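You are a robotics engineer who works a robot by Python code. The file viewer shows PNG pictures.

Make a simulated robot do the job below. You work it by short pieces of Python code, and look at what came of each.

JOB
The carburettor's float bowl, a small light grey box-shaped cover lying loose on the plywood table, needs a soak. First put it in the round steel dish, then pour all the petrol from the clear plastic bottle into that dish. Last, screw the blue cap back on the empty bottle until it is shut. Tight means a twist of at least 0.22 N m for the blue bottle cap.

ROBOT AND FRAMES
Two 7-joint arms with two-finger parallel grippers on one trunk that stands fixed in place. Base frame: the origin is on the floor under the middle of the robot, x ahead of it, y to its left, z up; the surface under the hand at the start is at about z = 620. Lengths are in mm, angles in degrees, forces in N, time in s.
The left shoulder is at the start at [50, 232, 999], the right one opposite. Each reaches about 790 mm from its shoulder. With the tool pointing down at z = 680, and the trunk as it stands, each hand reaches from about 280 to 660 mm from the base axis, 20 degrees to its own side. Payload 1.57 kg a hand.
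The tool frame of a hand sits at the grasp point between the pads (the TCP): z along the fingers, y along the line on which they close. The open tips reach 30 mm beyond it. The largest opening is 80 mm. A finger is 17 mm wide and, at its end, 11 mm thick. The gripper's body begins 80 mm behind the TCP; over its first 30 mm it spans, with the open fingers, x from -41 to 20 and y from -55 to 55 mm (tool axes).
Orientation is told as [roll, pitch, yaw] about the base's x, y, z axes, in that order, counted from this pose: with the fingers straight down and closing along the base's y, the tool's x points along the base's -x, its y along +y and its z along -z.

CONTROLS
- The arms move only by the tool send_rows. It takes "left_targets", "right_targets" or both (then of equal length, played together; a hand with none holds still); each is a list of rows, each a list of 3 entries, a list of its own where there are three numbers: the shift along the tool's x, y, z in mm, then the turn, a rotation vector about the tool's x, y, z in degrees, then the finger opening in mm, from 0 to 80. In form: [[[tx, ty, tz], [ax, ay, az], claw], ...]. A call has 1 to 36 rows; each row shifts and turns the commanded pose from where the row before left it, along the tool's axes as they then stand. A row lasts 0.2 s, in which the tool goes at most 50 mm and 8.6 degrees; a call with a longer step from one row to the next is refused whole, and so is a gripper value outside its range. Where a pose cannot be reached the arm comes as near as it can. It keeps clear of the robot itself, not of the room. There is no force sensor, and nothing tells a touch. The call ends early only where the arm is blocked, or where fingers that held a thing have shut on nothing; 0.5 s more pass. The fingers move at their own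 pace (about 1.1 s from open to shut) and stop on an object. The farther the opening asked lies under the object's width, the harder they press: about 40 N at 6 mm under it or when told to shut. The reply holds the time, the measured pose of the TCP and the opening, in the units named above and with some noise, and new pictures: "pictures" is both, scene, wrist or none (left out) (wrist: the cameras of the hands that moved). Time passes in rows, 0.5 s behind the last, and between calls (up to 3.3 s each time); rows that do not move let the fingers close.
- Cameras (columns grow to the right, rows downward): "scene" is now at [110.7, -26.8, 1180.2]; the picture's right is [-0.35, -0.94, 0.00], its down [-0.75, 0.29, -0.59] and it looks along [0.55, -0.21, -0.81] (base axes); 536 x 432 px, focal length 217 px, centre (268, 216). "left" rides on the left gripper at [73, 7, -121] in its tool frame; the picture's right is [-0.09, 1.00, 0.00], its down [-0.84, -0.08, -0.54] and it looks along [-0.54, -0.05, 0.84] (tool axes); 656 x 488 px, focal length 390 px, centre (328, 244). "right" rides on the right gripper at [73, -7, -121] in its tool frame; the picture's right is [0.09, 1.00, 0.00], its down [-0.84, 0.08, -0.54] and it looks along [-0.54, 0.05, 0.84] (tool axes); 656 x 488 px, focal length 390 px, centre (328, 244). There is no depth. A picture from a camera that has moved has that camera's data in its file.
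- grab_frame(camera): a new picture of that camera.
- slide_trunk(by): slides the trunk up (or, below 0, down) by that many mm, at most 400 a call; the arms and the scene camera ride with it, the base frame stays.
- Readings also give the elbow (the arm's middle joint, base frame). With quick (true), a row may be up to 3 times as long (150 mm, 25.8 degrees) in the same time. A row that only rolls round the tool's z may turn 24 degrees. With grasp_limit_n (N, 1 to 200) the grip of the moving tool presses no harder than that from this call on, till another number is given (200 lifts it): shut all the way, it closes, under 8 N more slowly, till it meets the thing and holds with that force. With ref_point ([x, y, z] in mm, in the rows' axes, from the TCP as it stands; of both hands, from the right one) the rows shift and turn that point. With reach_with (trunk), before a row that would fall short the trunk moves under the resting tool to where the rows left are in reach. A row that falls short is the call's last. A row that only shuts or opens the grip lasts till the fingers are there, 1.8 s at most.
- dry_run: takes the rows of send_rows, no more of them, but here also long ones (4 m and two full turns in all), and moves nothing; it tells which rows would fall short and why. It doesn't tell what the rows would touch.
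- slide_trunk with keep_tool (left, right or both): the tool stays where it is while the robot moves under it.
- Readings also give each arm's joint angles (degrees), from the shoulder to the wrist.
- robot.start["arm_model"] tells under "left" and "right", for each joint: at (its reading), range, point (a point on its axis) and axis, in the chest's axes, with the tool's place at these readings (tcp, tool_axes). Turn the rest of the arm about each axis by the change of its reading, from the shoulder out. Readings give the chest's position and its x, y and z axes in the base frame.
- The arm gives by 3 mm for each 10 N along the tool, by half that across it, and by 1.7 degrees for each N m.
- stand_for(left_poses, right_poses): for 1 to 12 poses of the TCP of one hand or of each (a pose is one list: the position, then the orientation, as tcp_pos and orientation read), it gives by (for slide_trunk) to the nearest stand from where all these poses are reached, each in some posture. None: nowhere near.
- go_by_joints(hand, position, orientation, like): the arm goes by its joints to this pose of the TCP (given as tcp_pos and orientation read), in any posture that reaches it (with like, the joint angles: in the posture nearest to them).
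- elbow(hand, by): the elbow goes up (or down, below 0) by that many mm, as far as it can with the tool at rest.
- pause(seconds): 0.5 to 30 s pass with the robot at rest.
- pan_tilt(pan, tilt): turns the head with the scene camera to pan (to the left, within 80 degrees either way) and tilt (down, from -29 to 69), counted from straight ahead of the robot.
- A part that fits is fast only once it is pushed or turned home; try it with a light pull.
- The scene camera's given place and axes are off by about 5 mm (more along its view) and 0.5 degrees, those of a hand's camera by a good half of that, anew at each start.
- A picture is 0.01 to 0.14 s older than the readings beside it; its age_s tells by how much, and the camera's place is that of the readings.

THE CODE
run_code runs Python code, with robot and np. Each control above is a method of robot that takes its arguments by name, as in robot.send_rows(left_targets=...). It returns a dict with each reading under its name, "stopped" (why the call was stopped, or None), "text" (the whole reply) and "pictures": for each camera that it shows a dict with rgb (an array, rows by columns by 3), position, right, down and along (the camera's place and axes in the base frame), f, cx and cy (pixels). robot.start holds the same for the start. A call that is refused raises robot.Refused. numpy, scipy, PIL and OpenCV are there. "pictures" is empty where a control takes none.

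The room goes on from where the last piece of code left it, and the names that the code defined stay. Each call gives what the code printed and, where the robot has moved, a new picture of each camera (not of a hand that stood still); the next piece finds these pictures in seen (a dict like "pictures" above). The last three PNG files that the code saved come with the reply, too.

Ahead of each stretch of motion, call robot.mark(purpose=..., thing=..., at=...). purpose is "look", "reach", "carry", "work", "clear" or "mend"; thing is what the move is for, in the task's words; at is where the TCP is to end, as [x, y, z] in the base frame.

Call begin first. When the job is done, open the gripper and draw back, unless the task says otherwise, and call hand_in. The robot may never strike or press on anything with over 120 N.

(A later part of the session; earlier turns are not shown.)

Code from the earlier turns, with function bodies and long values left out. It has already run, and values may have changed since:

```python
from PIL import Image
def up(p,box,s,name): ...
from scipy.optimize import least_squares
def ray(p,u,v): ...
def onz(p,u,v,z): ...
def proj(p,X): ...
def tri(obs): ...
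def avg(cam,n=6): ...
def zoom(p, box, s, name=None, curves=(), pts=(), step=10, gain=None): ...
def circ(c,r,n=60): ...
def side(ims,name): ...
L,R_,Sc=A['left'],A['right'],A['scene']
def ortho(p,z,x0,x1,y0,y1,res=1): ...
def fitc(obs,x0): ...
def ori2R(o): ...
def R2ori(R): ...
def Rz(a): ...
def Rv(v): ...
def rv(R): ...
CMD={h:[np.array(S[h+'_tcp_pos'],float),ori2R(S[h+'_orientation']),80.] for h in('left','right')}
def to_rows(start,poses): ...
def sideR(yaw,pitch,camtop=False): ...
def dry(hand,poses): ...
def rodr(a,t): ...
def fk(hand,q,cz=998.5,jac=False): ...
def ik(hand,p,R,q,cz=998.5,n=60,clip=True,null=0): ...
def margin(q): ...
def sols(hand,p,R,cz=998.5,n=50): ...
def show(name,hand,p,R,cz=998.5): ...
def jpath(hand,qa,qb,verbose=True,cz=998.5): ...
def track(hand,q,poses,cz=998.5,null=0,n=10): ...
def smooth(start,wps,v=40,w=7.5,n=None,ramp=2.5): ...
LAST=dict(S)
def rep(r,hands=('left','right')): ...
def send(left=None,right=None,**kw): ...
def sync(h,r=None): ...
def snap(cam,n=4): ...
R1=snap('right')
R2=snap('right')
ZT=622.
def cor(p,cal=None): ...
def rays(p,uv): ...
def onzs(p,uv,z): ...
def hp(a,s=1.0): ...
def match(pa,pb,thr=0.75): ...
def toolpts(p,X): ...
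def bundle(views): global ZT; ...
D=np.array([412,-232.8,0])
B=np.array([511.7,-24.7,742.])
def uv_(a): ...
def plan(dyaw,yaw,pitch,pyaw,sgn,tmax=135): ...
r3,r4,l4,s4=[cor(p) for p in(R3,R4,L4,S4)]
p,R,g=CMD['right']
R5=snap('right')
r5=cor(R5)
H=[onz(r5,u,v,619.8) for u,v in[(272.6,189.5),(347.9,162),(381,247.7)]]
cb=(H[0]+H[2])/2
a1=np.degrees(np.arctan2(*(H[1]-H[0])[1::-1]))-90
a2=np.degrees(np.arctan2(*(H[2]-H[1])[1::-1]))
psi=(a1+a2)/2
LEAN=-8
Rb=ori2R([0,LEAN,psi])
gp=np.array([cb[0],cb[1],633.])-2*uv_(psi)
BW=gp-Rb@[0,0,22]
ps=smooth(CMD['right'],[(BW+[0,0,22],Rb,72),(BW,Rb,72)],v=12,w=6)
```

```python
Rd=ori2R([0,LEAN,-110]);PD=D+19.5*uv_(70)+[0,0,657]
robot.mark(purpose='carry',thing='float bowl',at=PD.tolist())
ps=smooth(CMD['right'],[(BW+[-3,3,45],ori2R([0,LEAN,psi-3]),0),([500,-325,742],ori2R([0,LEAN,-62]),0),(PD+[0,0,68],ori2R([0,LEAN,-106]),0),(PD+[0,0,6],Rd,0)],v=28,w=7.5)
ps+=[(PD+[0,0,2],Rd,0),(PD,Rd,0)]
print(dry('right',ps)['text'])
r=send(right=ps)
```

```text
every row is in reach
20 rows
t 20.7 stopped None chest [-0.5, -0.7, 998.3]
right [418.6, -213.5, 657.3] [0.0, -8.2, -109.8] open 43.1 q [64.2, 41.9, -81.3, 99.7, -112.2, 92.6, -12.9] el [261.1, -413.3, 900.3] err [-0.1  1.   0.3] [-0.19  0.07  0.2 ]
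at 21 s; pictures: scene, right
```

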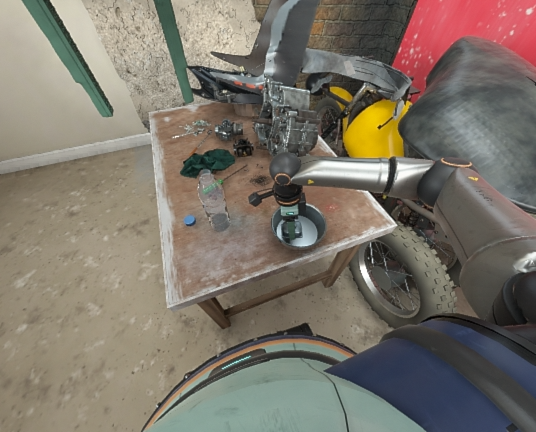

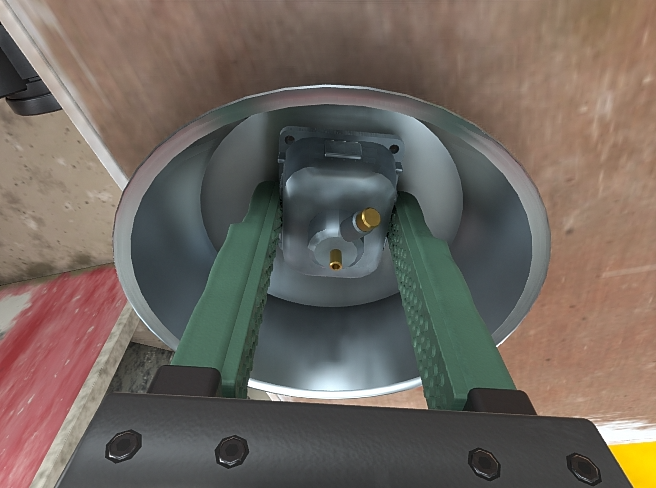

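```python
R7=snap('right')
robot.mark(purpose='clear',thing='float bowl',at=(PD+[0,0,70]).tolist())
r=send(right=[(PD,Rd,58)])
Rg=sideR(70,10,True);PG=np.r_[(B-110*uv_(70))[:2],792]
ps=smooth(CMD['right'],[(PD+[0,0,50],Rd,58),(PD+[10,16,100],ori2R([0,18,-110]),66),(PG,Rg,80)],v=30,w=7.5)
print(R2ori(Rg),dry('right',ps)['text'])
robot.mark(purpose='reach',thing='clear plastic bottle',at=B.tolist())
r=send(right=ps)
R8=snap('right');S8=snap('scene',6);L8=snap('left')
zoom(R8,(230,0,430,330),3,'a.png',step=20)
```

```text
1 rows
t 21.3 stopped None chest [-0.4, -0.7, 998.2]
right [421.2, -214.9, 658.3] [0.2, -8.0, -110.4] open 58.1 q [64.2, 41.8, -81.2, 99.4, -112.2, 92.5, -12.5] el [261.1, -413.3, 900.3] err [ 2.5 -0.4  1.3] [-0.07 -0.19 -0.37]
[ 2.54444375e-14  8.00000000e+01 -1.10000000e+02] every row is in reach
16 rows
t 24.8 stopped None chest [-0.2, -0.8, 998.4]
right [474.5, -127.9, 792.0] [1.1, 80.1, -109.0] open 79.3 q [28.9, 53.2, -41.8, 100.1, -47.3, 38.5, -78.9] el [153.0, -462.7, 842.1] err [0.4 0.2 0. ] [ 0.03 -0.21 -0.08]
at 25 s; pictures: scene, right, a.png
```

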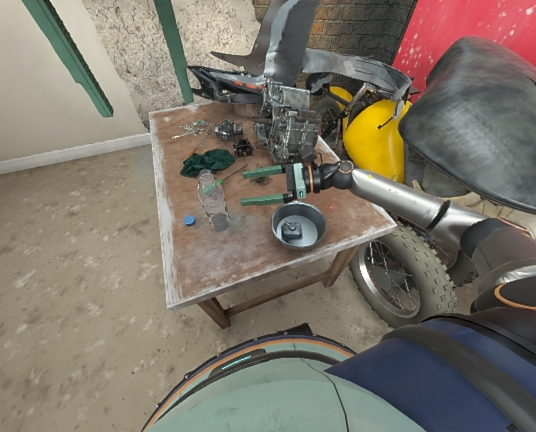

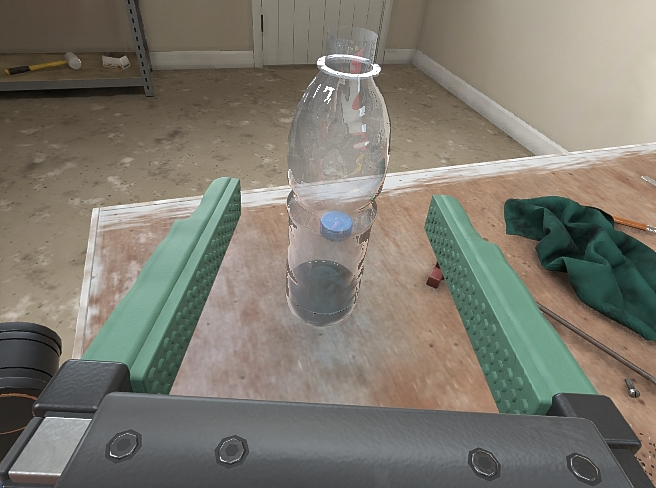

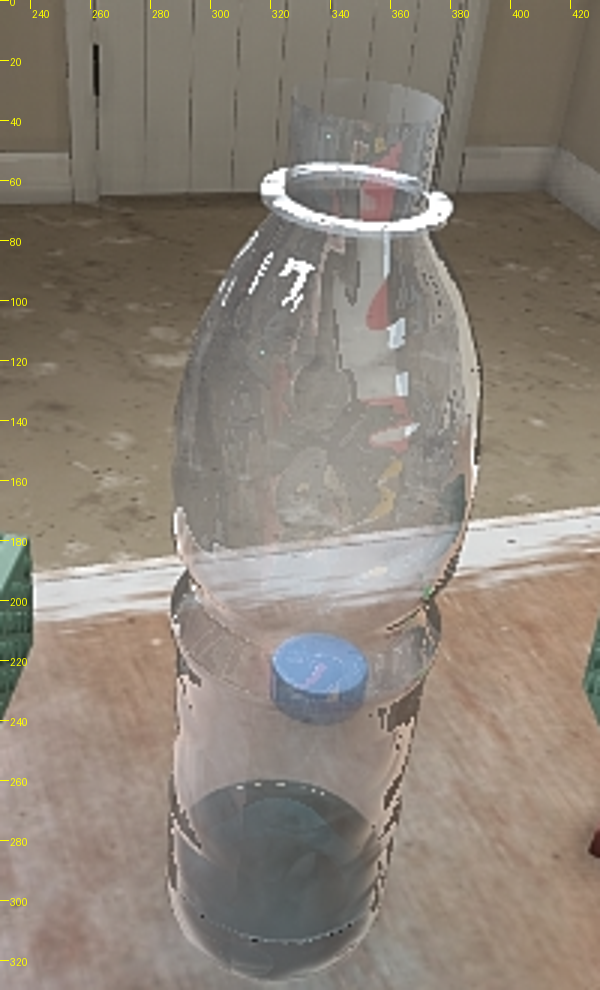

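```python
bundle([L,R_,Sc,R1,R2,R5,R8])
r8,l8,s8,l,sc=[cor(p) for p in(R8,L8,S8,L,Sc)]
print('mouth',tri([(r8,352.6,34),(l,302.8,199.5),(sc,204.6,173.3)]))
print('ring',tri([(r8,349,66),(l,303.4,195.3)]))
print('cap',tri([(r8,336.5,221),(l,370.9,164.4),(cor(R_),615,183.3)]))
ring=[(230+x/3,y/3) for x,y in[(261,190),(453,208),(330,163),(390,170),(285,170),(435,187)]]
top=[(230+x/3,y/3) for x,y in[(293,94),(443,109),(340,78),(400,84),(360,122)]]
for nm,pts,z in(('ring',ring,817),('top',top,833)):
    s=least_squares(lambda x:[np.linalg.norm(onz(r8,u,v,x[0])[:2]-B[:2]-x[2]*uv_(-20)[:2])-x[1] for u,v in pts],[z,15,0]);print(nm,s.x.round(1),s.fun.round(1))
sil=[(265,222),(230,272),(200,330),(180,400),(172,470),(175,530),(188,568),(171,610),(176,660),(175,730),(171,800),(168,860),(170,915),(430,235),(458,285),(477,345),(481,400),(476,470),(462,540),(436,592),(441,625),(425,690),(408,755),(400,810),(390,870),(378,925)]
for x,y in sil:
    o,d=ray(r8,230+x/3,y/3);t=(B[:2]-o[:2])@d[:2]/(d[:2]@d[:2]);X=o+t*d;print(round(X[2]),round((X-B)@uv_(-20),1),end=' | ')
prof=[(617,26),(628,30),(655,28),(700,29),(715,30),(745,30),(760,30),(780,28),(800,21),(817,16.5),(833,12.5)]
cs=[circ([B[0],B[1],z],r,50) for z,r in prof]+[circ([561.1,61.2,z],15.5,30) for z in(630.4,ZT)]
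side([zoom(R8,(270,10,410,335),3.3,curves=cs,step=20),zoom(L8,(60,0,215,150),5,step=20)],'a.png')
```

```text
{'left': array([-0.72,  2.16, -3.42,  0.05, -0.01,  0.04]), 'right': array([-3.16, -4.16, -2.42,  0.01, -0.2 ,  0.21]), 'scene': array([ 0.05,  0.02,  8.85,  0.1 , -0.16, -0.04])} ZT 619.7 +- 0.4 [ 2.6 -3.4]
[0.52, 0.51, 0.57, 0.8, 0.97, 0.71, 0.7, 0.35, 0.63, 1.0, 0.91, 0.76, 0.75, 0.91, 0.54, 0.6, 0.43, 0.36, 0.78]
[[2.0, 1.4], [-2.8, 1.3], [2.3, 1.0], [-3.2, 2.9]]
[[3.2, 1.9], [-4.9, 2.7], [3.9, 2.2], [-4.8, 2.7]]
mouth (array([514.2, -24.8, 833.3]), [array([-2.4,  0.5]), array([0.7, 1.3]), array([0.4, 0. ])])
ring (array([515.1, -25.8, 818.5]), [array([-0.1,  0.1]), array([0. , 0.1])])
cap (array([560.3,  61.5, 634.2]), [array([0., 0.]), array([0. , 0.2]), array([ 0.1, -0.2])])
ring [818.9  16.8   3.7] [ 0.3 -0.   0.2  0.2 -0.5 -0.1]
top [834.2  12.9   3.6] [-0.3 -0.5 -0.1  0.5  0.4]
813 -12.2 | 804 -17.9 | 793 -23.0 | 778 -26.3 | 763 -27.6 | 748 -26.7 | 738 -23.7 | 727 -27.2 | 712 -25.8 | 690 -25.6 | 665 -26.1 | 641 -26.6 | 617 -25.6 | 814 17.1 | 806 23.4 | 796 28.7 | 786 31.4 | 771 33.2 | 755 33.5 | 741 30.5 | 732 33.0 | 713 32.6 | 692 31.9 | 673 32.8 | 650 33.6 | 626 33.6 |
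at 25 s; pictures: a.png
```

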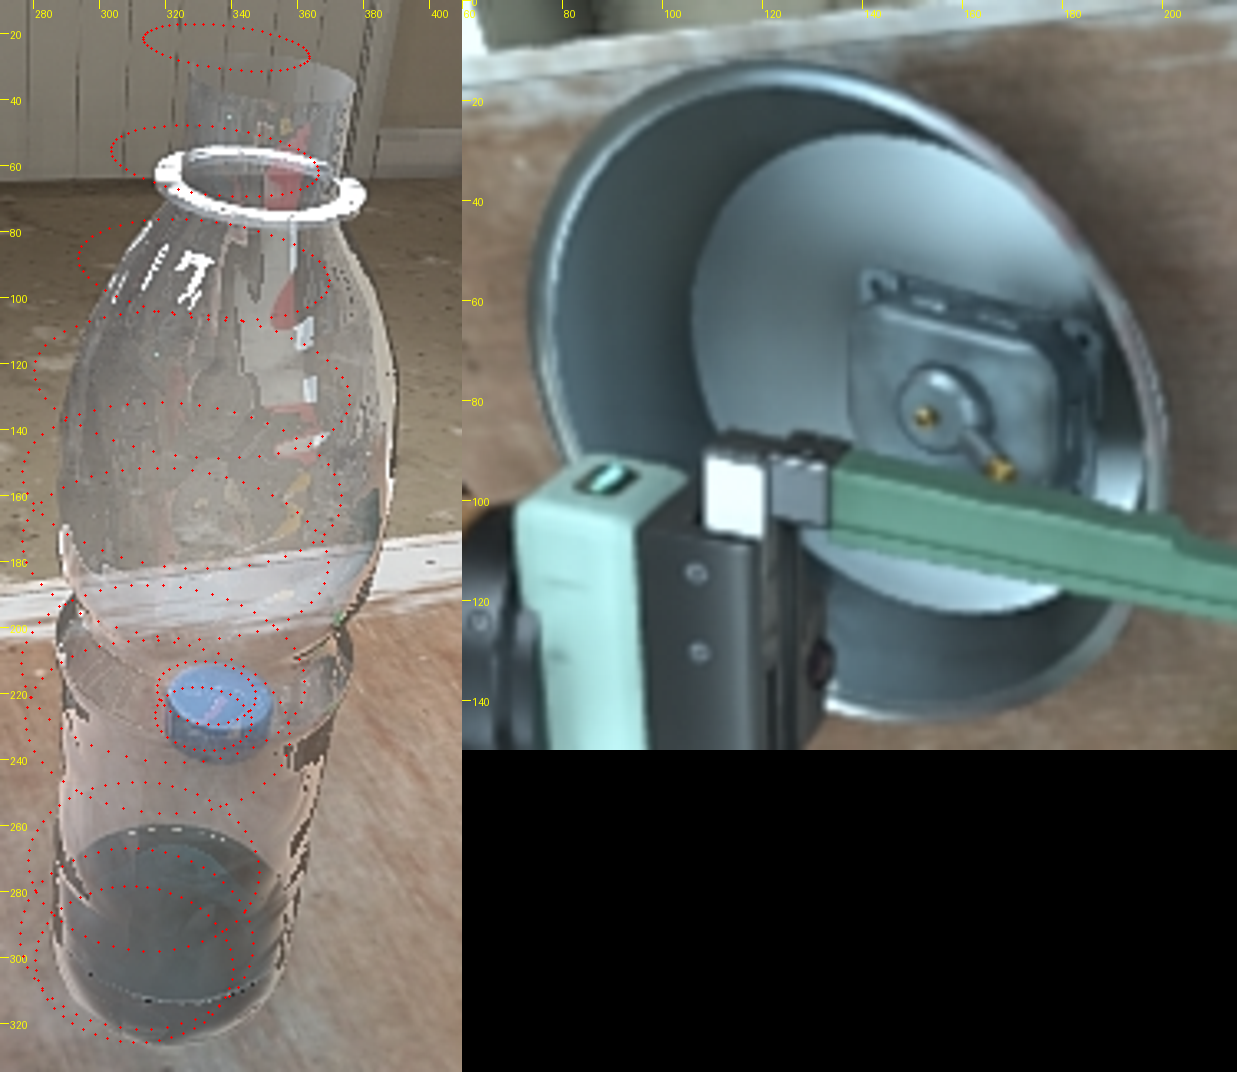

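```python
B=np.array([514.8,-25.8,760.])
robot.mark(purpose='reach',thing='clear plastic bottle',at=B.tolist())
ps=smooth(CMD['right'],[(B-55*uv_(70)+[0,0,11],Rg,80),(B,Rg,80)],v=18)
r=send(right=ps)
R9=snap('right');Image.fromarray(R9['rgb']).save('a.png')
assert np.linalg.norm(r['right_tcp_pos']-B)<3
r=send(right=[(B,Rg,0)],grasp_limit_n=18)
```

```text
9 rows
t 27.0 stopped None chest [-0.2, -0.8, 998.4]
right [515.1, -23.8, 759.1] [1.0, 80.1, -109.0] open 79.3 q [38.4, 35.1, -53.0, 88.2, -58.4, 31.8, -74.5] el [216.8, -386.9, 807.3] err [ 0.3  2.  -0.9] [ 0.04 -0.2   0.02]
1 rows
t 28.7 stopped None chest [-0.2, -0.8, 998.4]
right [515.0, -23.8, 759.2] [1.1, 80.1, -108.9] open 59.7 q [38.4, 35.1, -53.1, 88.3, -58.4, 31.8, -74.5] el [214.5, -388.3, 808.2] err [ 0.2  2.  -0.8] [ 0.03 -0.21  0.02]
at 29 s; pictures: scene, right, a.png
```

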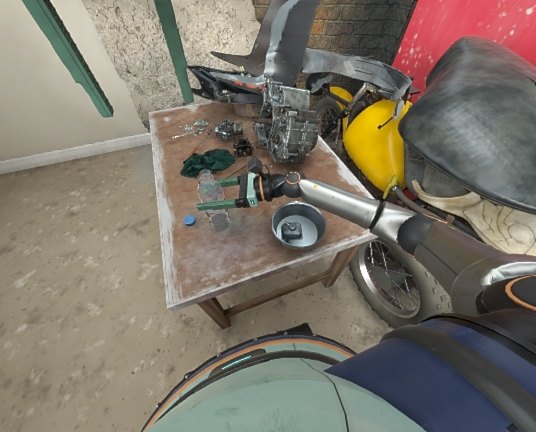

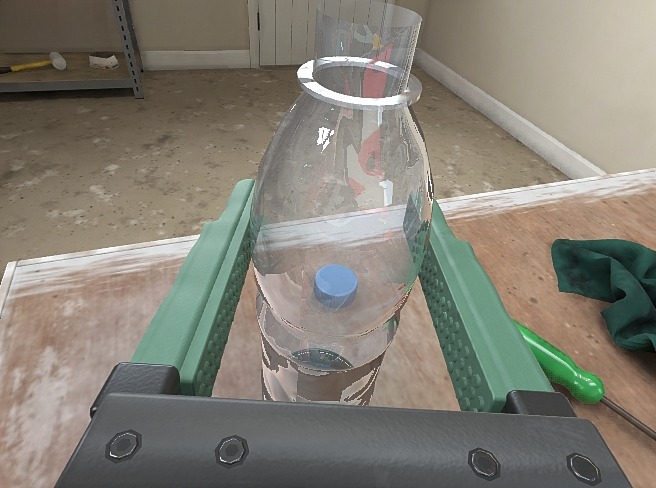

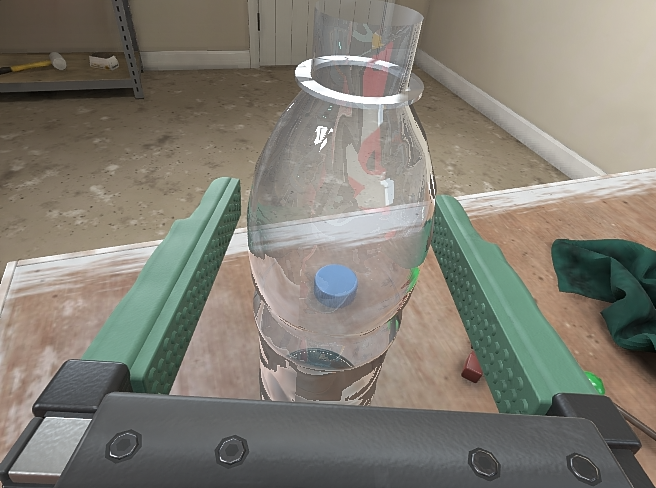

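```python
R10=snap('right');r10=cor(R10)
zoom(R10,(280,0,440,130),7,'a.png')
ring=[(297.3,72),(423.3,91),(340,56),(380,58.6),(310,60.5),(412,75)]
s=least_squares(lambda x:[np.linalg.norm(onz(r10,u,v,x[2])[:2]-x[:2])-16.8 for u,v in ring],[515,-25,819]);print(s.x.round(1),s.fun.round(2))
PR=[(620,26),(628,30),(655,30),(700,29),(730,30),(738,27),(748,30),(770,30.2),(782,28.8),(795,25.8),(805,20.6),(813,14.6),(817,13),(818.7,16.8),(820,13),(834.2,13)]
# onset of pouring
zz=np.arange(621,834,2.);rr=np.interp(zz,[a for a,b in PR if b!=16.8],[b for a,b in PR if b!=16.8])-0.7
G=np.array([(x,y,z) for z,r_ in zip(zz,rr) for x in np.arange(-29,30,2.) for y in np.arange(-29,30,2.) if x*x+y*y<r_*r_])
print([(t,round(0.008*((G[:,2]-834)*np.cos(np.radians(t))-(G[:,0]-12)*np.sin(np.radians(t))<max(0,-18*np.cos(np.radians(t)))).sum())) for t in(80,85,90,95,100,105,110,115,120,125)])
bot=np.vstack([circ([0,0,z-760],np.interp(z,*zip(*PR)),16) for z in np.r_[np.arange(620,834,8),834]])@Rg   # tool frame
def box(x,y,z):return np.array([(a,b,c) for a in np.linspace(*x,4) for b in np.linspace(*y,5) for c in np.linspace(*z,8)])
hand=np.vstack([box((-9,9),(30,46),(-80,30)),box((-9,9),(-46,-30),(-80,30)),box((-41,22),(-60,60),(-135,-80)),box((-45,45),(-45,45),(-240,-135))]);camb=box((45,105),(-30,20),(-155,-105))
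dish=np.vstack([circ([412,-232.8,666],81,120),circ([412,-232.8,645],72,80),circ([417,-219,664],10,10)])
from scipy.spatial import cKDTree
KD=cKDTree(dish)
def clear(ps):
    return [[round(min(KD.query(p+X@R.T)[0].min(),(p+X@R.T)[:,2].min()-620)) for X in(bot,hand,camb)] for p,R,g in ps]
LIPW=np.array([0,0,74.5])+12.5*uv_(-20)
LIP0=D-33*uv_(70)-12*uv_(-20)
def pourpose(t,z,back=0):
    W=Rv(uv_(70)*t);return (LIP0-back*uv_(-20)+[0,0,z]-W@LIPW,W@Rg,0)
go=smooth(CMD['right'],[(B+[-3,-4,35],Rg,0),(np.array([440,-125,812]),Rv(uv_(70)*18)@Rg,0),pourpose(55,800),pourpose(85,722)],v=26,w=6)
def lipz(t):return np.interp(t,[85,95,105,120,135],[722,704,696,692,692])
ts=[87,89,90.5]+list(np.arange(92,110,1.0))+[110.5,112,114,116,118,120,122.5,125,127.5,130,132.5,134,135]
pour=[pourpose(t,lipz(t)) for t in ts]
print(len(go),clear(go));print(len(pour),clear(pour))
print(dry('right',go+pour[::4]+pour[-1:])['text'])
for q,e in track('right',np.array(LAST['right_joint angles']),go[::3]+pour[::8]+pour[-1:],n=3):print(q.round(),round(e,1),fk('right',q)[2][3].round())
zoom(s8,(100,100,536,432),2.5,'b.png',curves=[p+bot@R.T for p,R,g in(go[-1],pour[-1])],step=50)
```

```text
[514.3 -22.8 818. ] [ 0.1   0.38 -0.49  1.18 -0.24 -1.12]
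[(80, 328), (85, 222), (90, 112), (95, 39), (100, 15), (105, 7), (110, 4), (115, 2), (120, 2), (125, 2)]
21 [[5, 79, 168], [20, 94, 183], [40, 113, 201], [44, 116, 202], [47, 111, 202], [38, 107, 203], [23, 107, 203], [13, 103, 199], [10, 97, 195], [11, 91, 185], [19, 78, 173], [31, 66, 161], [44, 63, 149], [45, 66, 139], [47, 55, 127], [50, 45, 114], [53, 36, 101], [47, 29, 89], [40, 22, 77], [35, 18, 69], [33, 17, 66]]
34 [[32, 15, 62], [30, 14, 59], [29, 13, 57], [28, 13, 54], [28, 12, 53], [27, 12, 51], [26, 11, 50], [27, 12, 49], [27, 12, 48], [27, 13, 47], [27, 13, 46], [28, 14, 46], [28, 15, 45], [28, 15, 44], [28, 16, 44], [28, 16, 43], [28, 17, 43], [29, 18, 42], [30, 19, 42], [31, 20, 42], [31, 21, 41], [32, 23, 41], [34, 24, 41], [35, 26, 40], [36, 28, 40], [37, 30, 40], [38, 32, 38], [40, 34, 36], [42, 37, 34], [43, 39, 32], [43, 40, 30], [43, 40, 29], [43, 41, 28], [43, 41, 27]]
every row is in reach
[ 39.  36. -53.  89. -59.  31. -73.] 0.0 [ 216. -392.  813.]
[ 40.  45. -53.  99. -57.  31. -63.] 0.0 [ 201. -431.  840.]
[ 31.  58. -45. 107. -44.  36. -62.] 0.0 [ 148. -475.  862.]
[ 15.  70. -36. 111. -26.  42. -67.] 0.0 [  95. -506.  897.]
[ -2.  82. -31. 110.  -7.  52. -75.] 0.0 [  65. -523.  948.]
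[ -4.  81. -35. 105.  -5.  58. -64.] 0.0 [  63. -521.  939.]
[ -1.  75. -39.  99.  -7.  62. -49.] 0.0 [  65. -514.  911.]
[  0.  73. -41.  97.  -7.  64. -43.] 0.1 [  66. -511.  902.]
[  2.  72. -43.  95.  -6.  66. -34.] 0.1 [  69. -508.  895.]
[  4.  72. -44.  94.  -5.  67. -27.] 0.0 [  71. -507.  893.]
[  5.  72. -46.  94.  -2.  68. -16.] 0.1 [  74. -508.  895.]
[  9.  72. -48.  93.   2.  68.   2.] 0.0 [  80. -508.  898.]
[  9.  72. -48.  93.   2.  68.   3.] 0.0 [  80. -508.  898.]
at 29 s; pictures: scene, a.png, b.png
```

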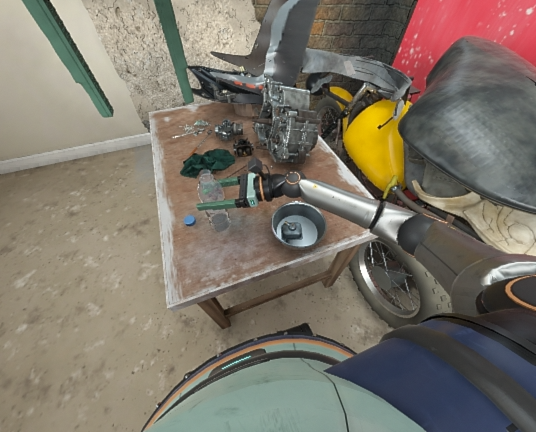

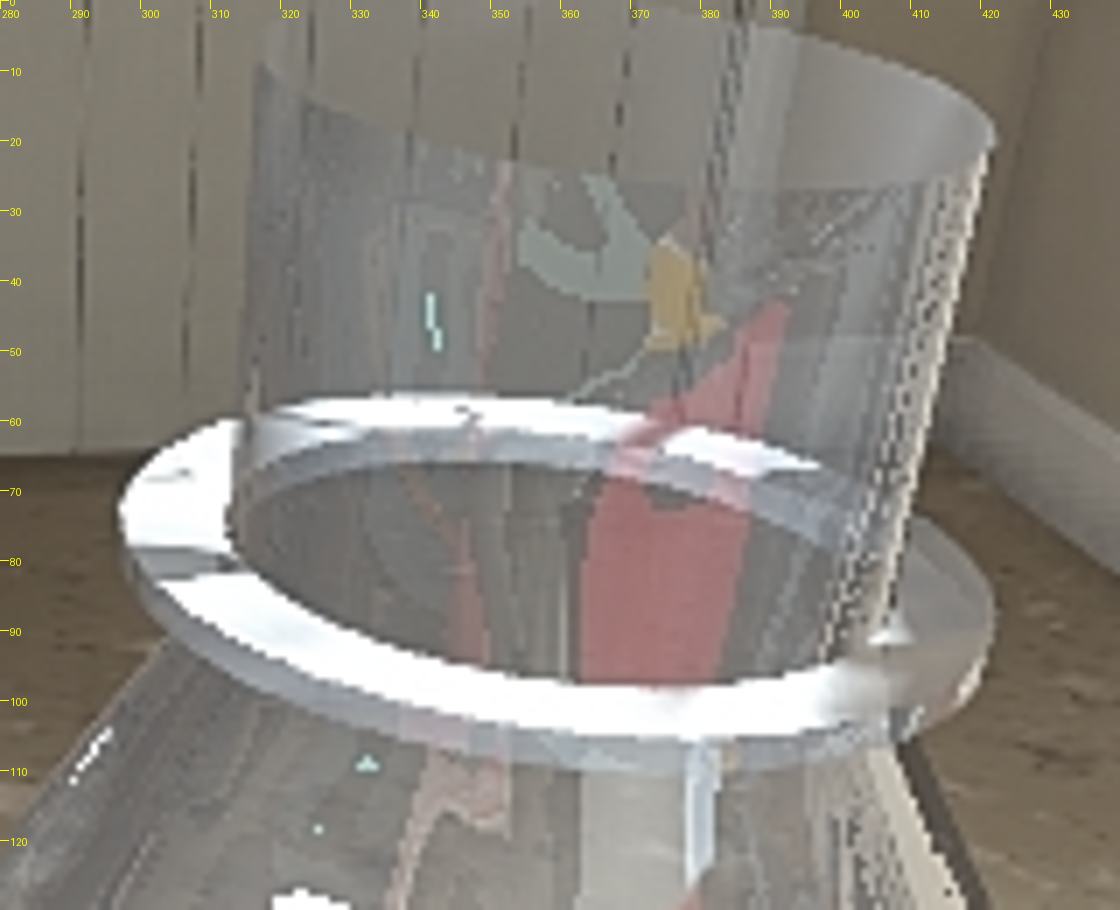

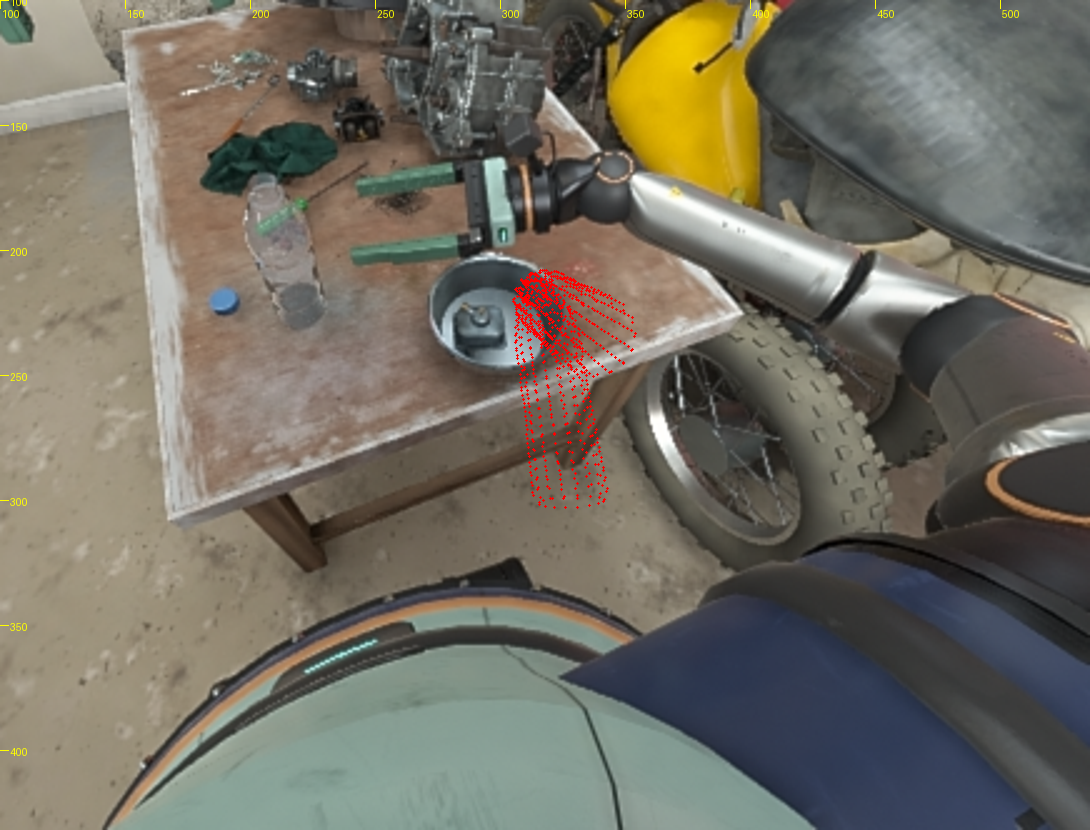

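```python
go=smooth(CMD['right'],[(B+[-3,-4,42],Rg,0),(np.array([452,-130,828]),Rv(uv_(70)*15)@Rg,0),(np.array([362,-226,790]),Rv(uv_(70)*50)@Rg,0),pourpose(78,735)],v=26,w=6)
def lipz(t):return np.interp(t,[78,85,95,105,120,135],[735,724,706,697,692,692])
ts=[79.5,82,84.5,86.5,88,89.2,90.2,91,91.8,92.6,93.4,94.2,95,95.8,96.6,97.4,98.2,99,100]
pour1=[pourpose(t,lipz(t)) for t in ts]
pour2=[pourpose(t,lipz(t)) for t in[101,102.2,103.5,105,106.7,108.5,110.5,112.5,115,117.5,120,122.5,125,127.5,130,132.5,134,135]]
print(len(go),clear(go))
print(dry('right',go[::2]+go[-1:]+pour1[-1:]+pour2[-1:]+pour1[-1:]+go[::-2])['text'])
robot.mark(purpose='carry',thing='clear plastic bottle',at=go[-1][0].tolist())
r=send(right=go)
L11=snap('left');Image.fromarray(L11['rgb']).save('a.png')
```

```text
20 [[5, 79, 168], [20, 94, 183], [44, 118, 206], [54, 127, 214], [59, 128, 216], [50, 125, 218], [32, 123, 220], [23, 123, 220], [20, 120, 215], [18, 109, 204], [16, 96, 190], [21, 83, 177], [33, 72, 164], [45, 64, 151], [54, 59, 136], [57, 57, 121], [53, 44, 105], [46, 29, 89], [39, 22, 80], [37, 20, 77]]
every row is in reach
20 rows
t 33.1 stopped None chest [-0.2, -0.8, 997.6]
right [316.8, -232.9, 730.8] [-87.8, 12.0, 170.2] open 59.2 q [2.6, 76.1, -44.2, 99.6, -5.1, 61.6, -53.0] el [68.2, -513.7, 914.1] err [-1.7  1.  -0.9] [-0.11 -0.17 -0.04]
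at 33 s; pictures: scene, right, a.png
```

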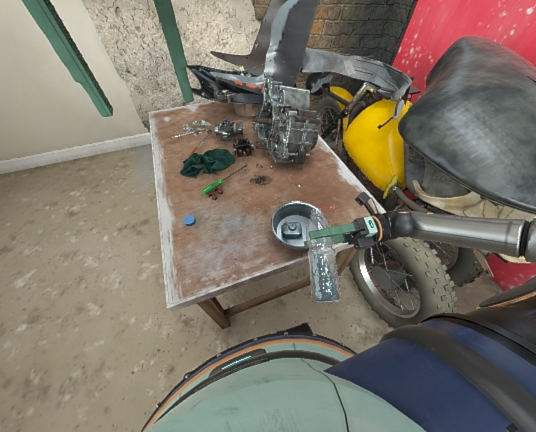

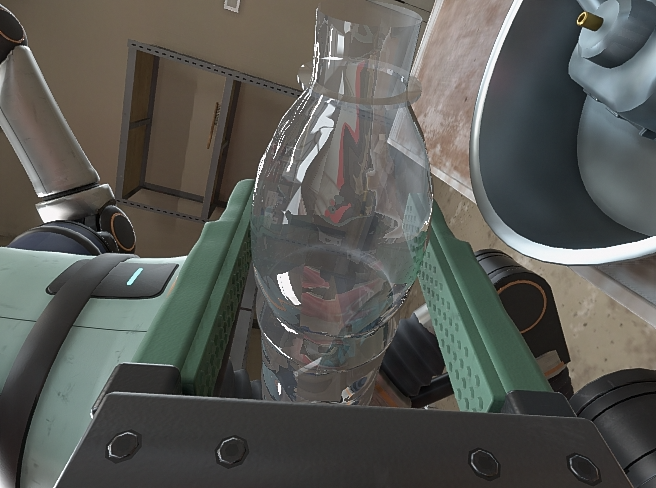

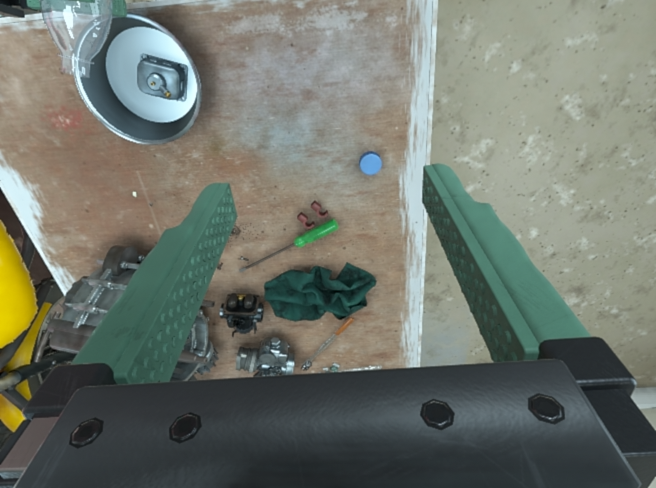

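```python
robot.mark(purpose='work',thing='petrol from the clear plastic bottle into the steel dish',at=pour2[-1][0].tolist())
r=send(right=pour1,pictures='both')
Image.fromarray(r['pictures']['right']['rgb']).save('a.png')
L12=snap('left',1);zoom(L12,(20,0,220,160),5,'b.png',step=20)
```

```text
19 rows
t 37.2 stopped None chest [-0.2, -0.8, 997.6]
right [322.4, -234.4, 725.5] [-91.9, -9.7, 170.1] open 59.3 q [5.9, 72.6, -47.7, 95.1, -3.5, 65.8, -33.0] el [72.7, -510.4, 897.5] err [-0.1  1.  -1.2] [ 0.12 -0.17 -0.08]
at 37 s; pictures: scene, right, a.png, b.png
```

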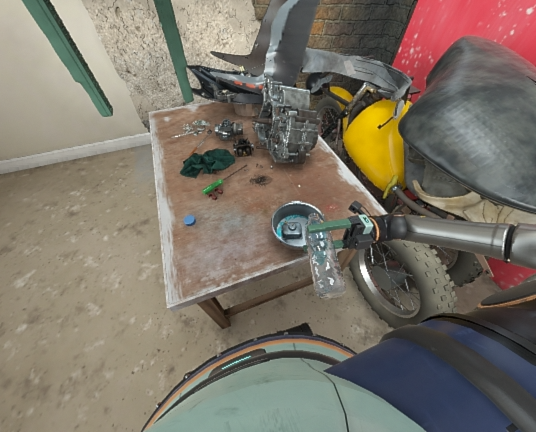

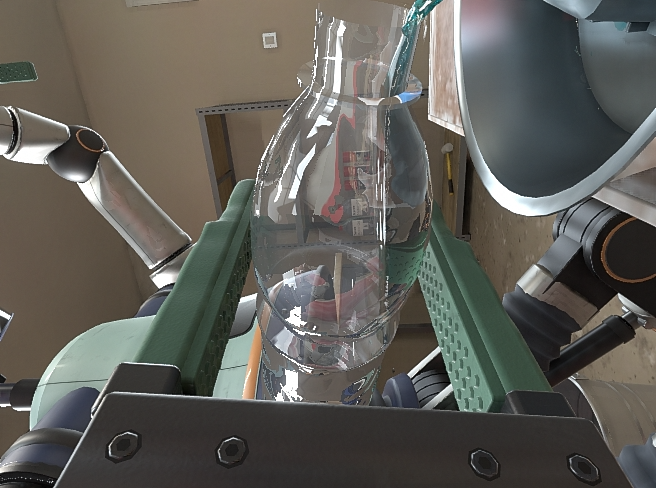

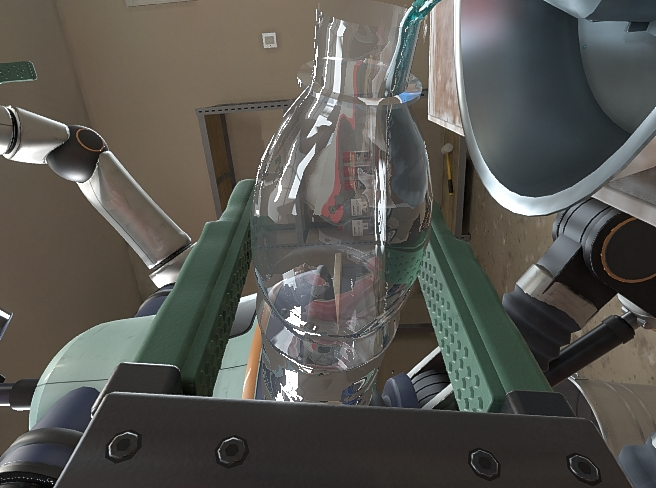

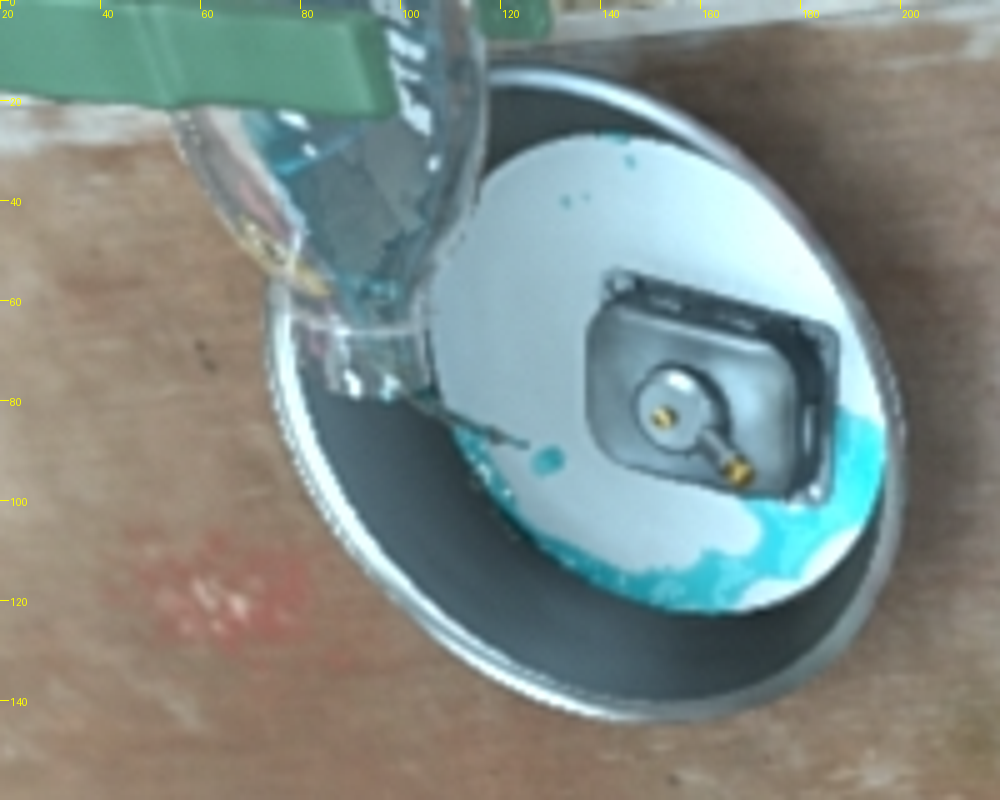

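```python
ts=list(np.arange(100.7,110,0.8))+[110.5,111.5,112.7,114,115.5,117,119,121,123,125,127.5,130,132.5,134,135]
pour2=[pourpose(t,lipz(t)) for t in ts]
r=send(right=pour2+pour2[-1:]*7)
L13=snap('left',1);zoom(L13,(0,0,220,160),5,'b.png',step=20)
```

```text
34 rows
t 47.7 stopped None chest [-0.2, -0.8, 997.6]
right [348.1, -244.1, 752.2] [-100.0, -43.7, 173.9] open 59.2 q [11.5, 72.5, -51.0, 92.9, 3.2, 68.4, 1.0] el [83.2, -508.9, 895.7] err [-0.1  0.6 -1.3] [ 0.06 -0.44 -0.21]
at 48 s; pictures: scene, right, b.png
```

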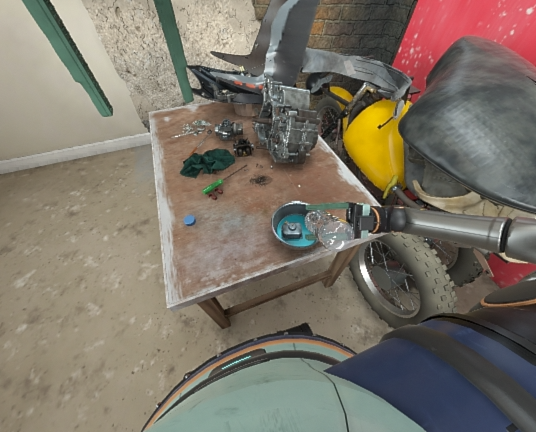

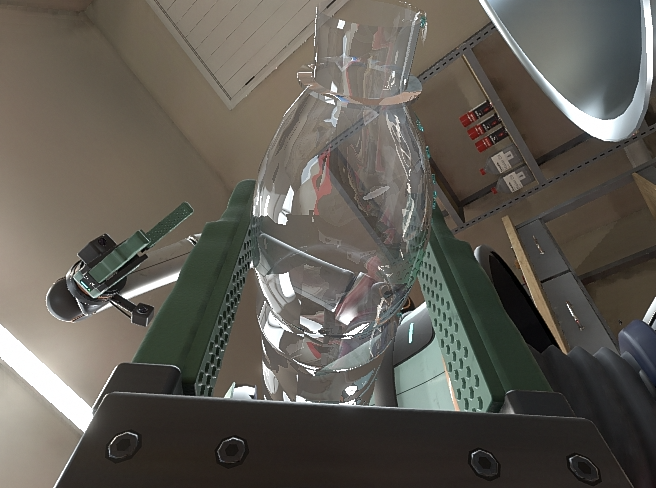

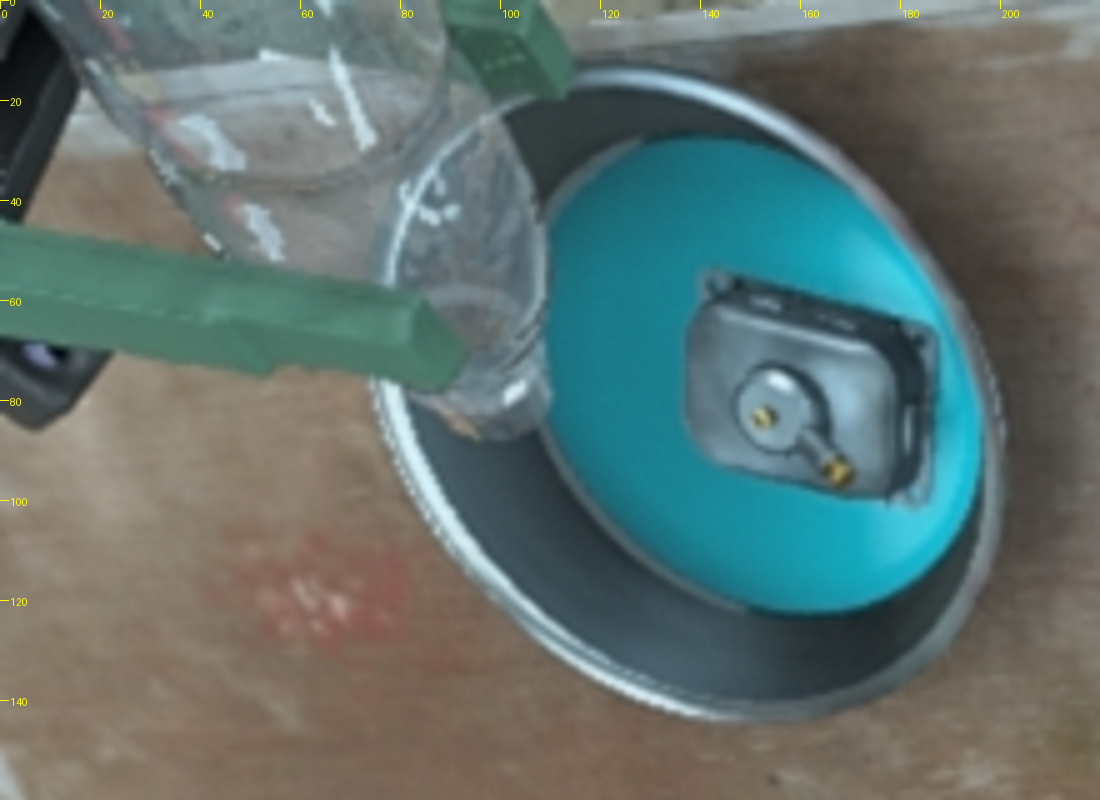

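```python
R14=snap('right',3);S14=snap('scene',4)
side([zoom(R14,(350,0,470,200),5,step=20),zoom(R14,(330,200,470,410),5,step=20)],'a.png');zoom(S14,(255,180,385,270),9,'b.png')
```

```text
at 48 s; pictures: a.png, b.png
```

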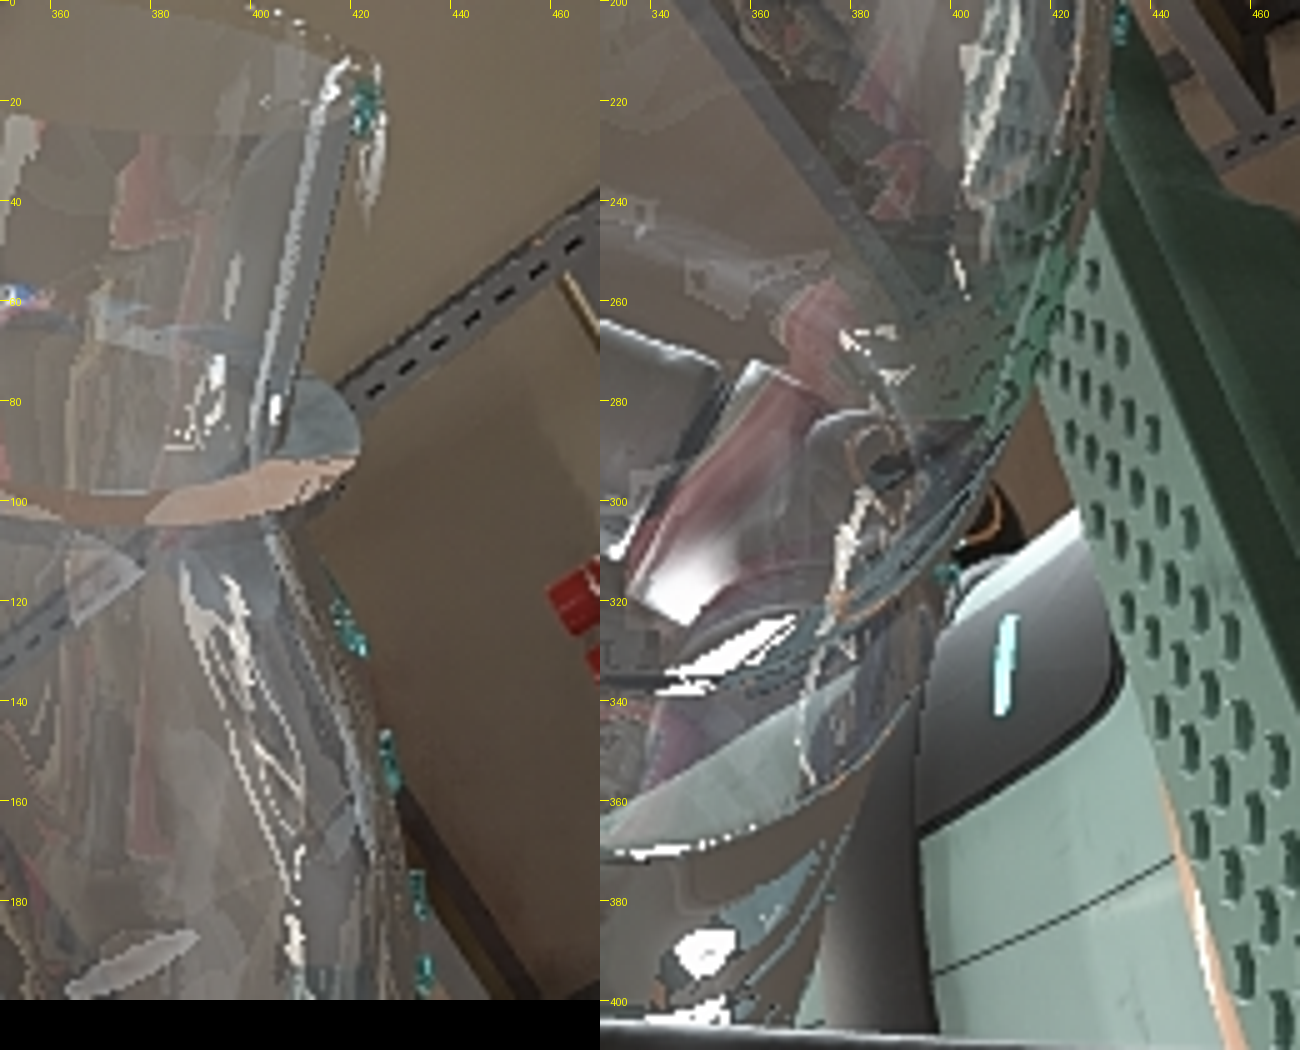

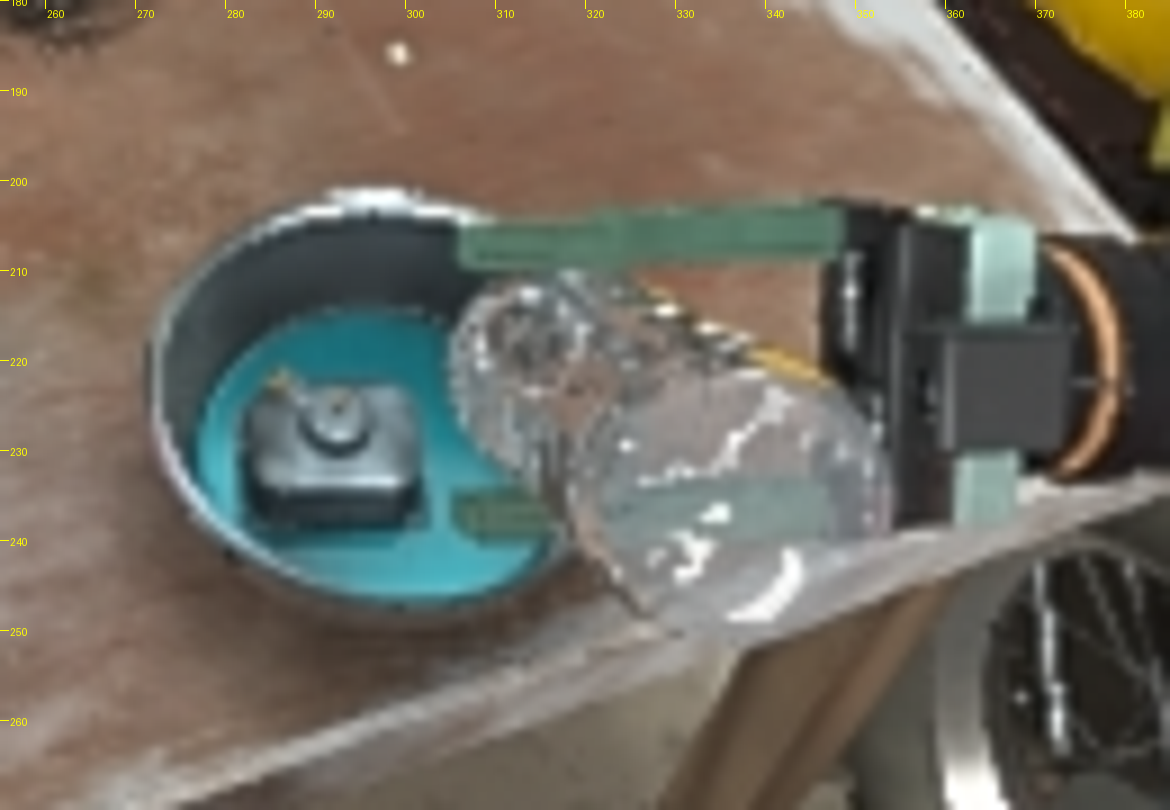

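```python
CP=np.array([560.3,61.5,653.3]);Rc=ori2R([0,0,100])
print(LAST['left_tcp_pos'],CMD['left'][0])
ps=smooth(CMD['left'],[([530,52,830],ori2R([0,0,75]),58),(CP+[0,0,50],Rc,52)],v=30,w=7.5)
print(dry('left',ps+[(CP,Rc,50),([545,40,890],Rc,50),([515,-25,885],Rc,50),([515,-25,855],Rc,50),([515,-25,855],ori2R([0,0,-60]),50),([515,-25,855],ori2R([0,0,-220]),50)])['text'])
robot.mark(purpose='reach',thing='blue cap',at=CP.tolist())
r=send(left=ps)
L15=snap('left');R15=snap('right',3)
side([zoom(R15,(350,0,470,200),5,step=20),zoom(R15,(330,200,470,410),5,step=20)],'a.png')
zoom(cor(L15),(240,70,420,230),6,'b.png',curves=[circ([560.3,61.5,634.2],14.7),circ([560.3,61.5,619.7],14.7)])
```

```text
[410.1, 9.3, 1070.1] [ 411.6    9.4 1070. ]
every row is in reach
18 rows
t 51.7 stopped None chest [0.1, 0.6, 1000.0]
left [559.9, 62.6, 703.3] [0.1, 0.3, 100.2] open 52.1 q [90.4, 3.9, -113.9, 49.1, 106.7, -72.3, 142.6] el [342.8, 233.7, 992.7] err [-0.4  1.1  0. ] [-0.31  0.05  0.2 ]
at 52 s; pictures: scene, left, a.png, b.png
```

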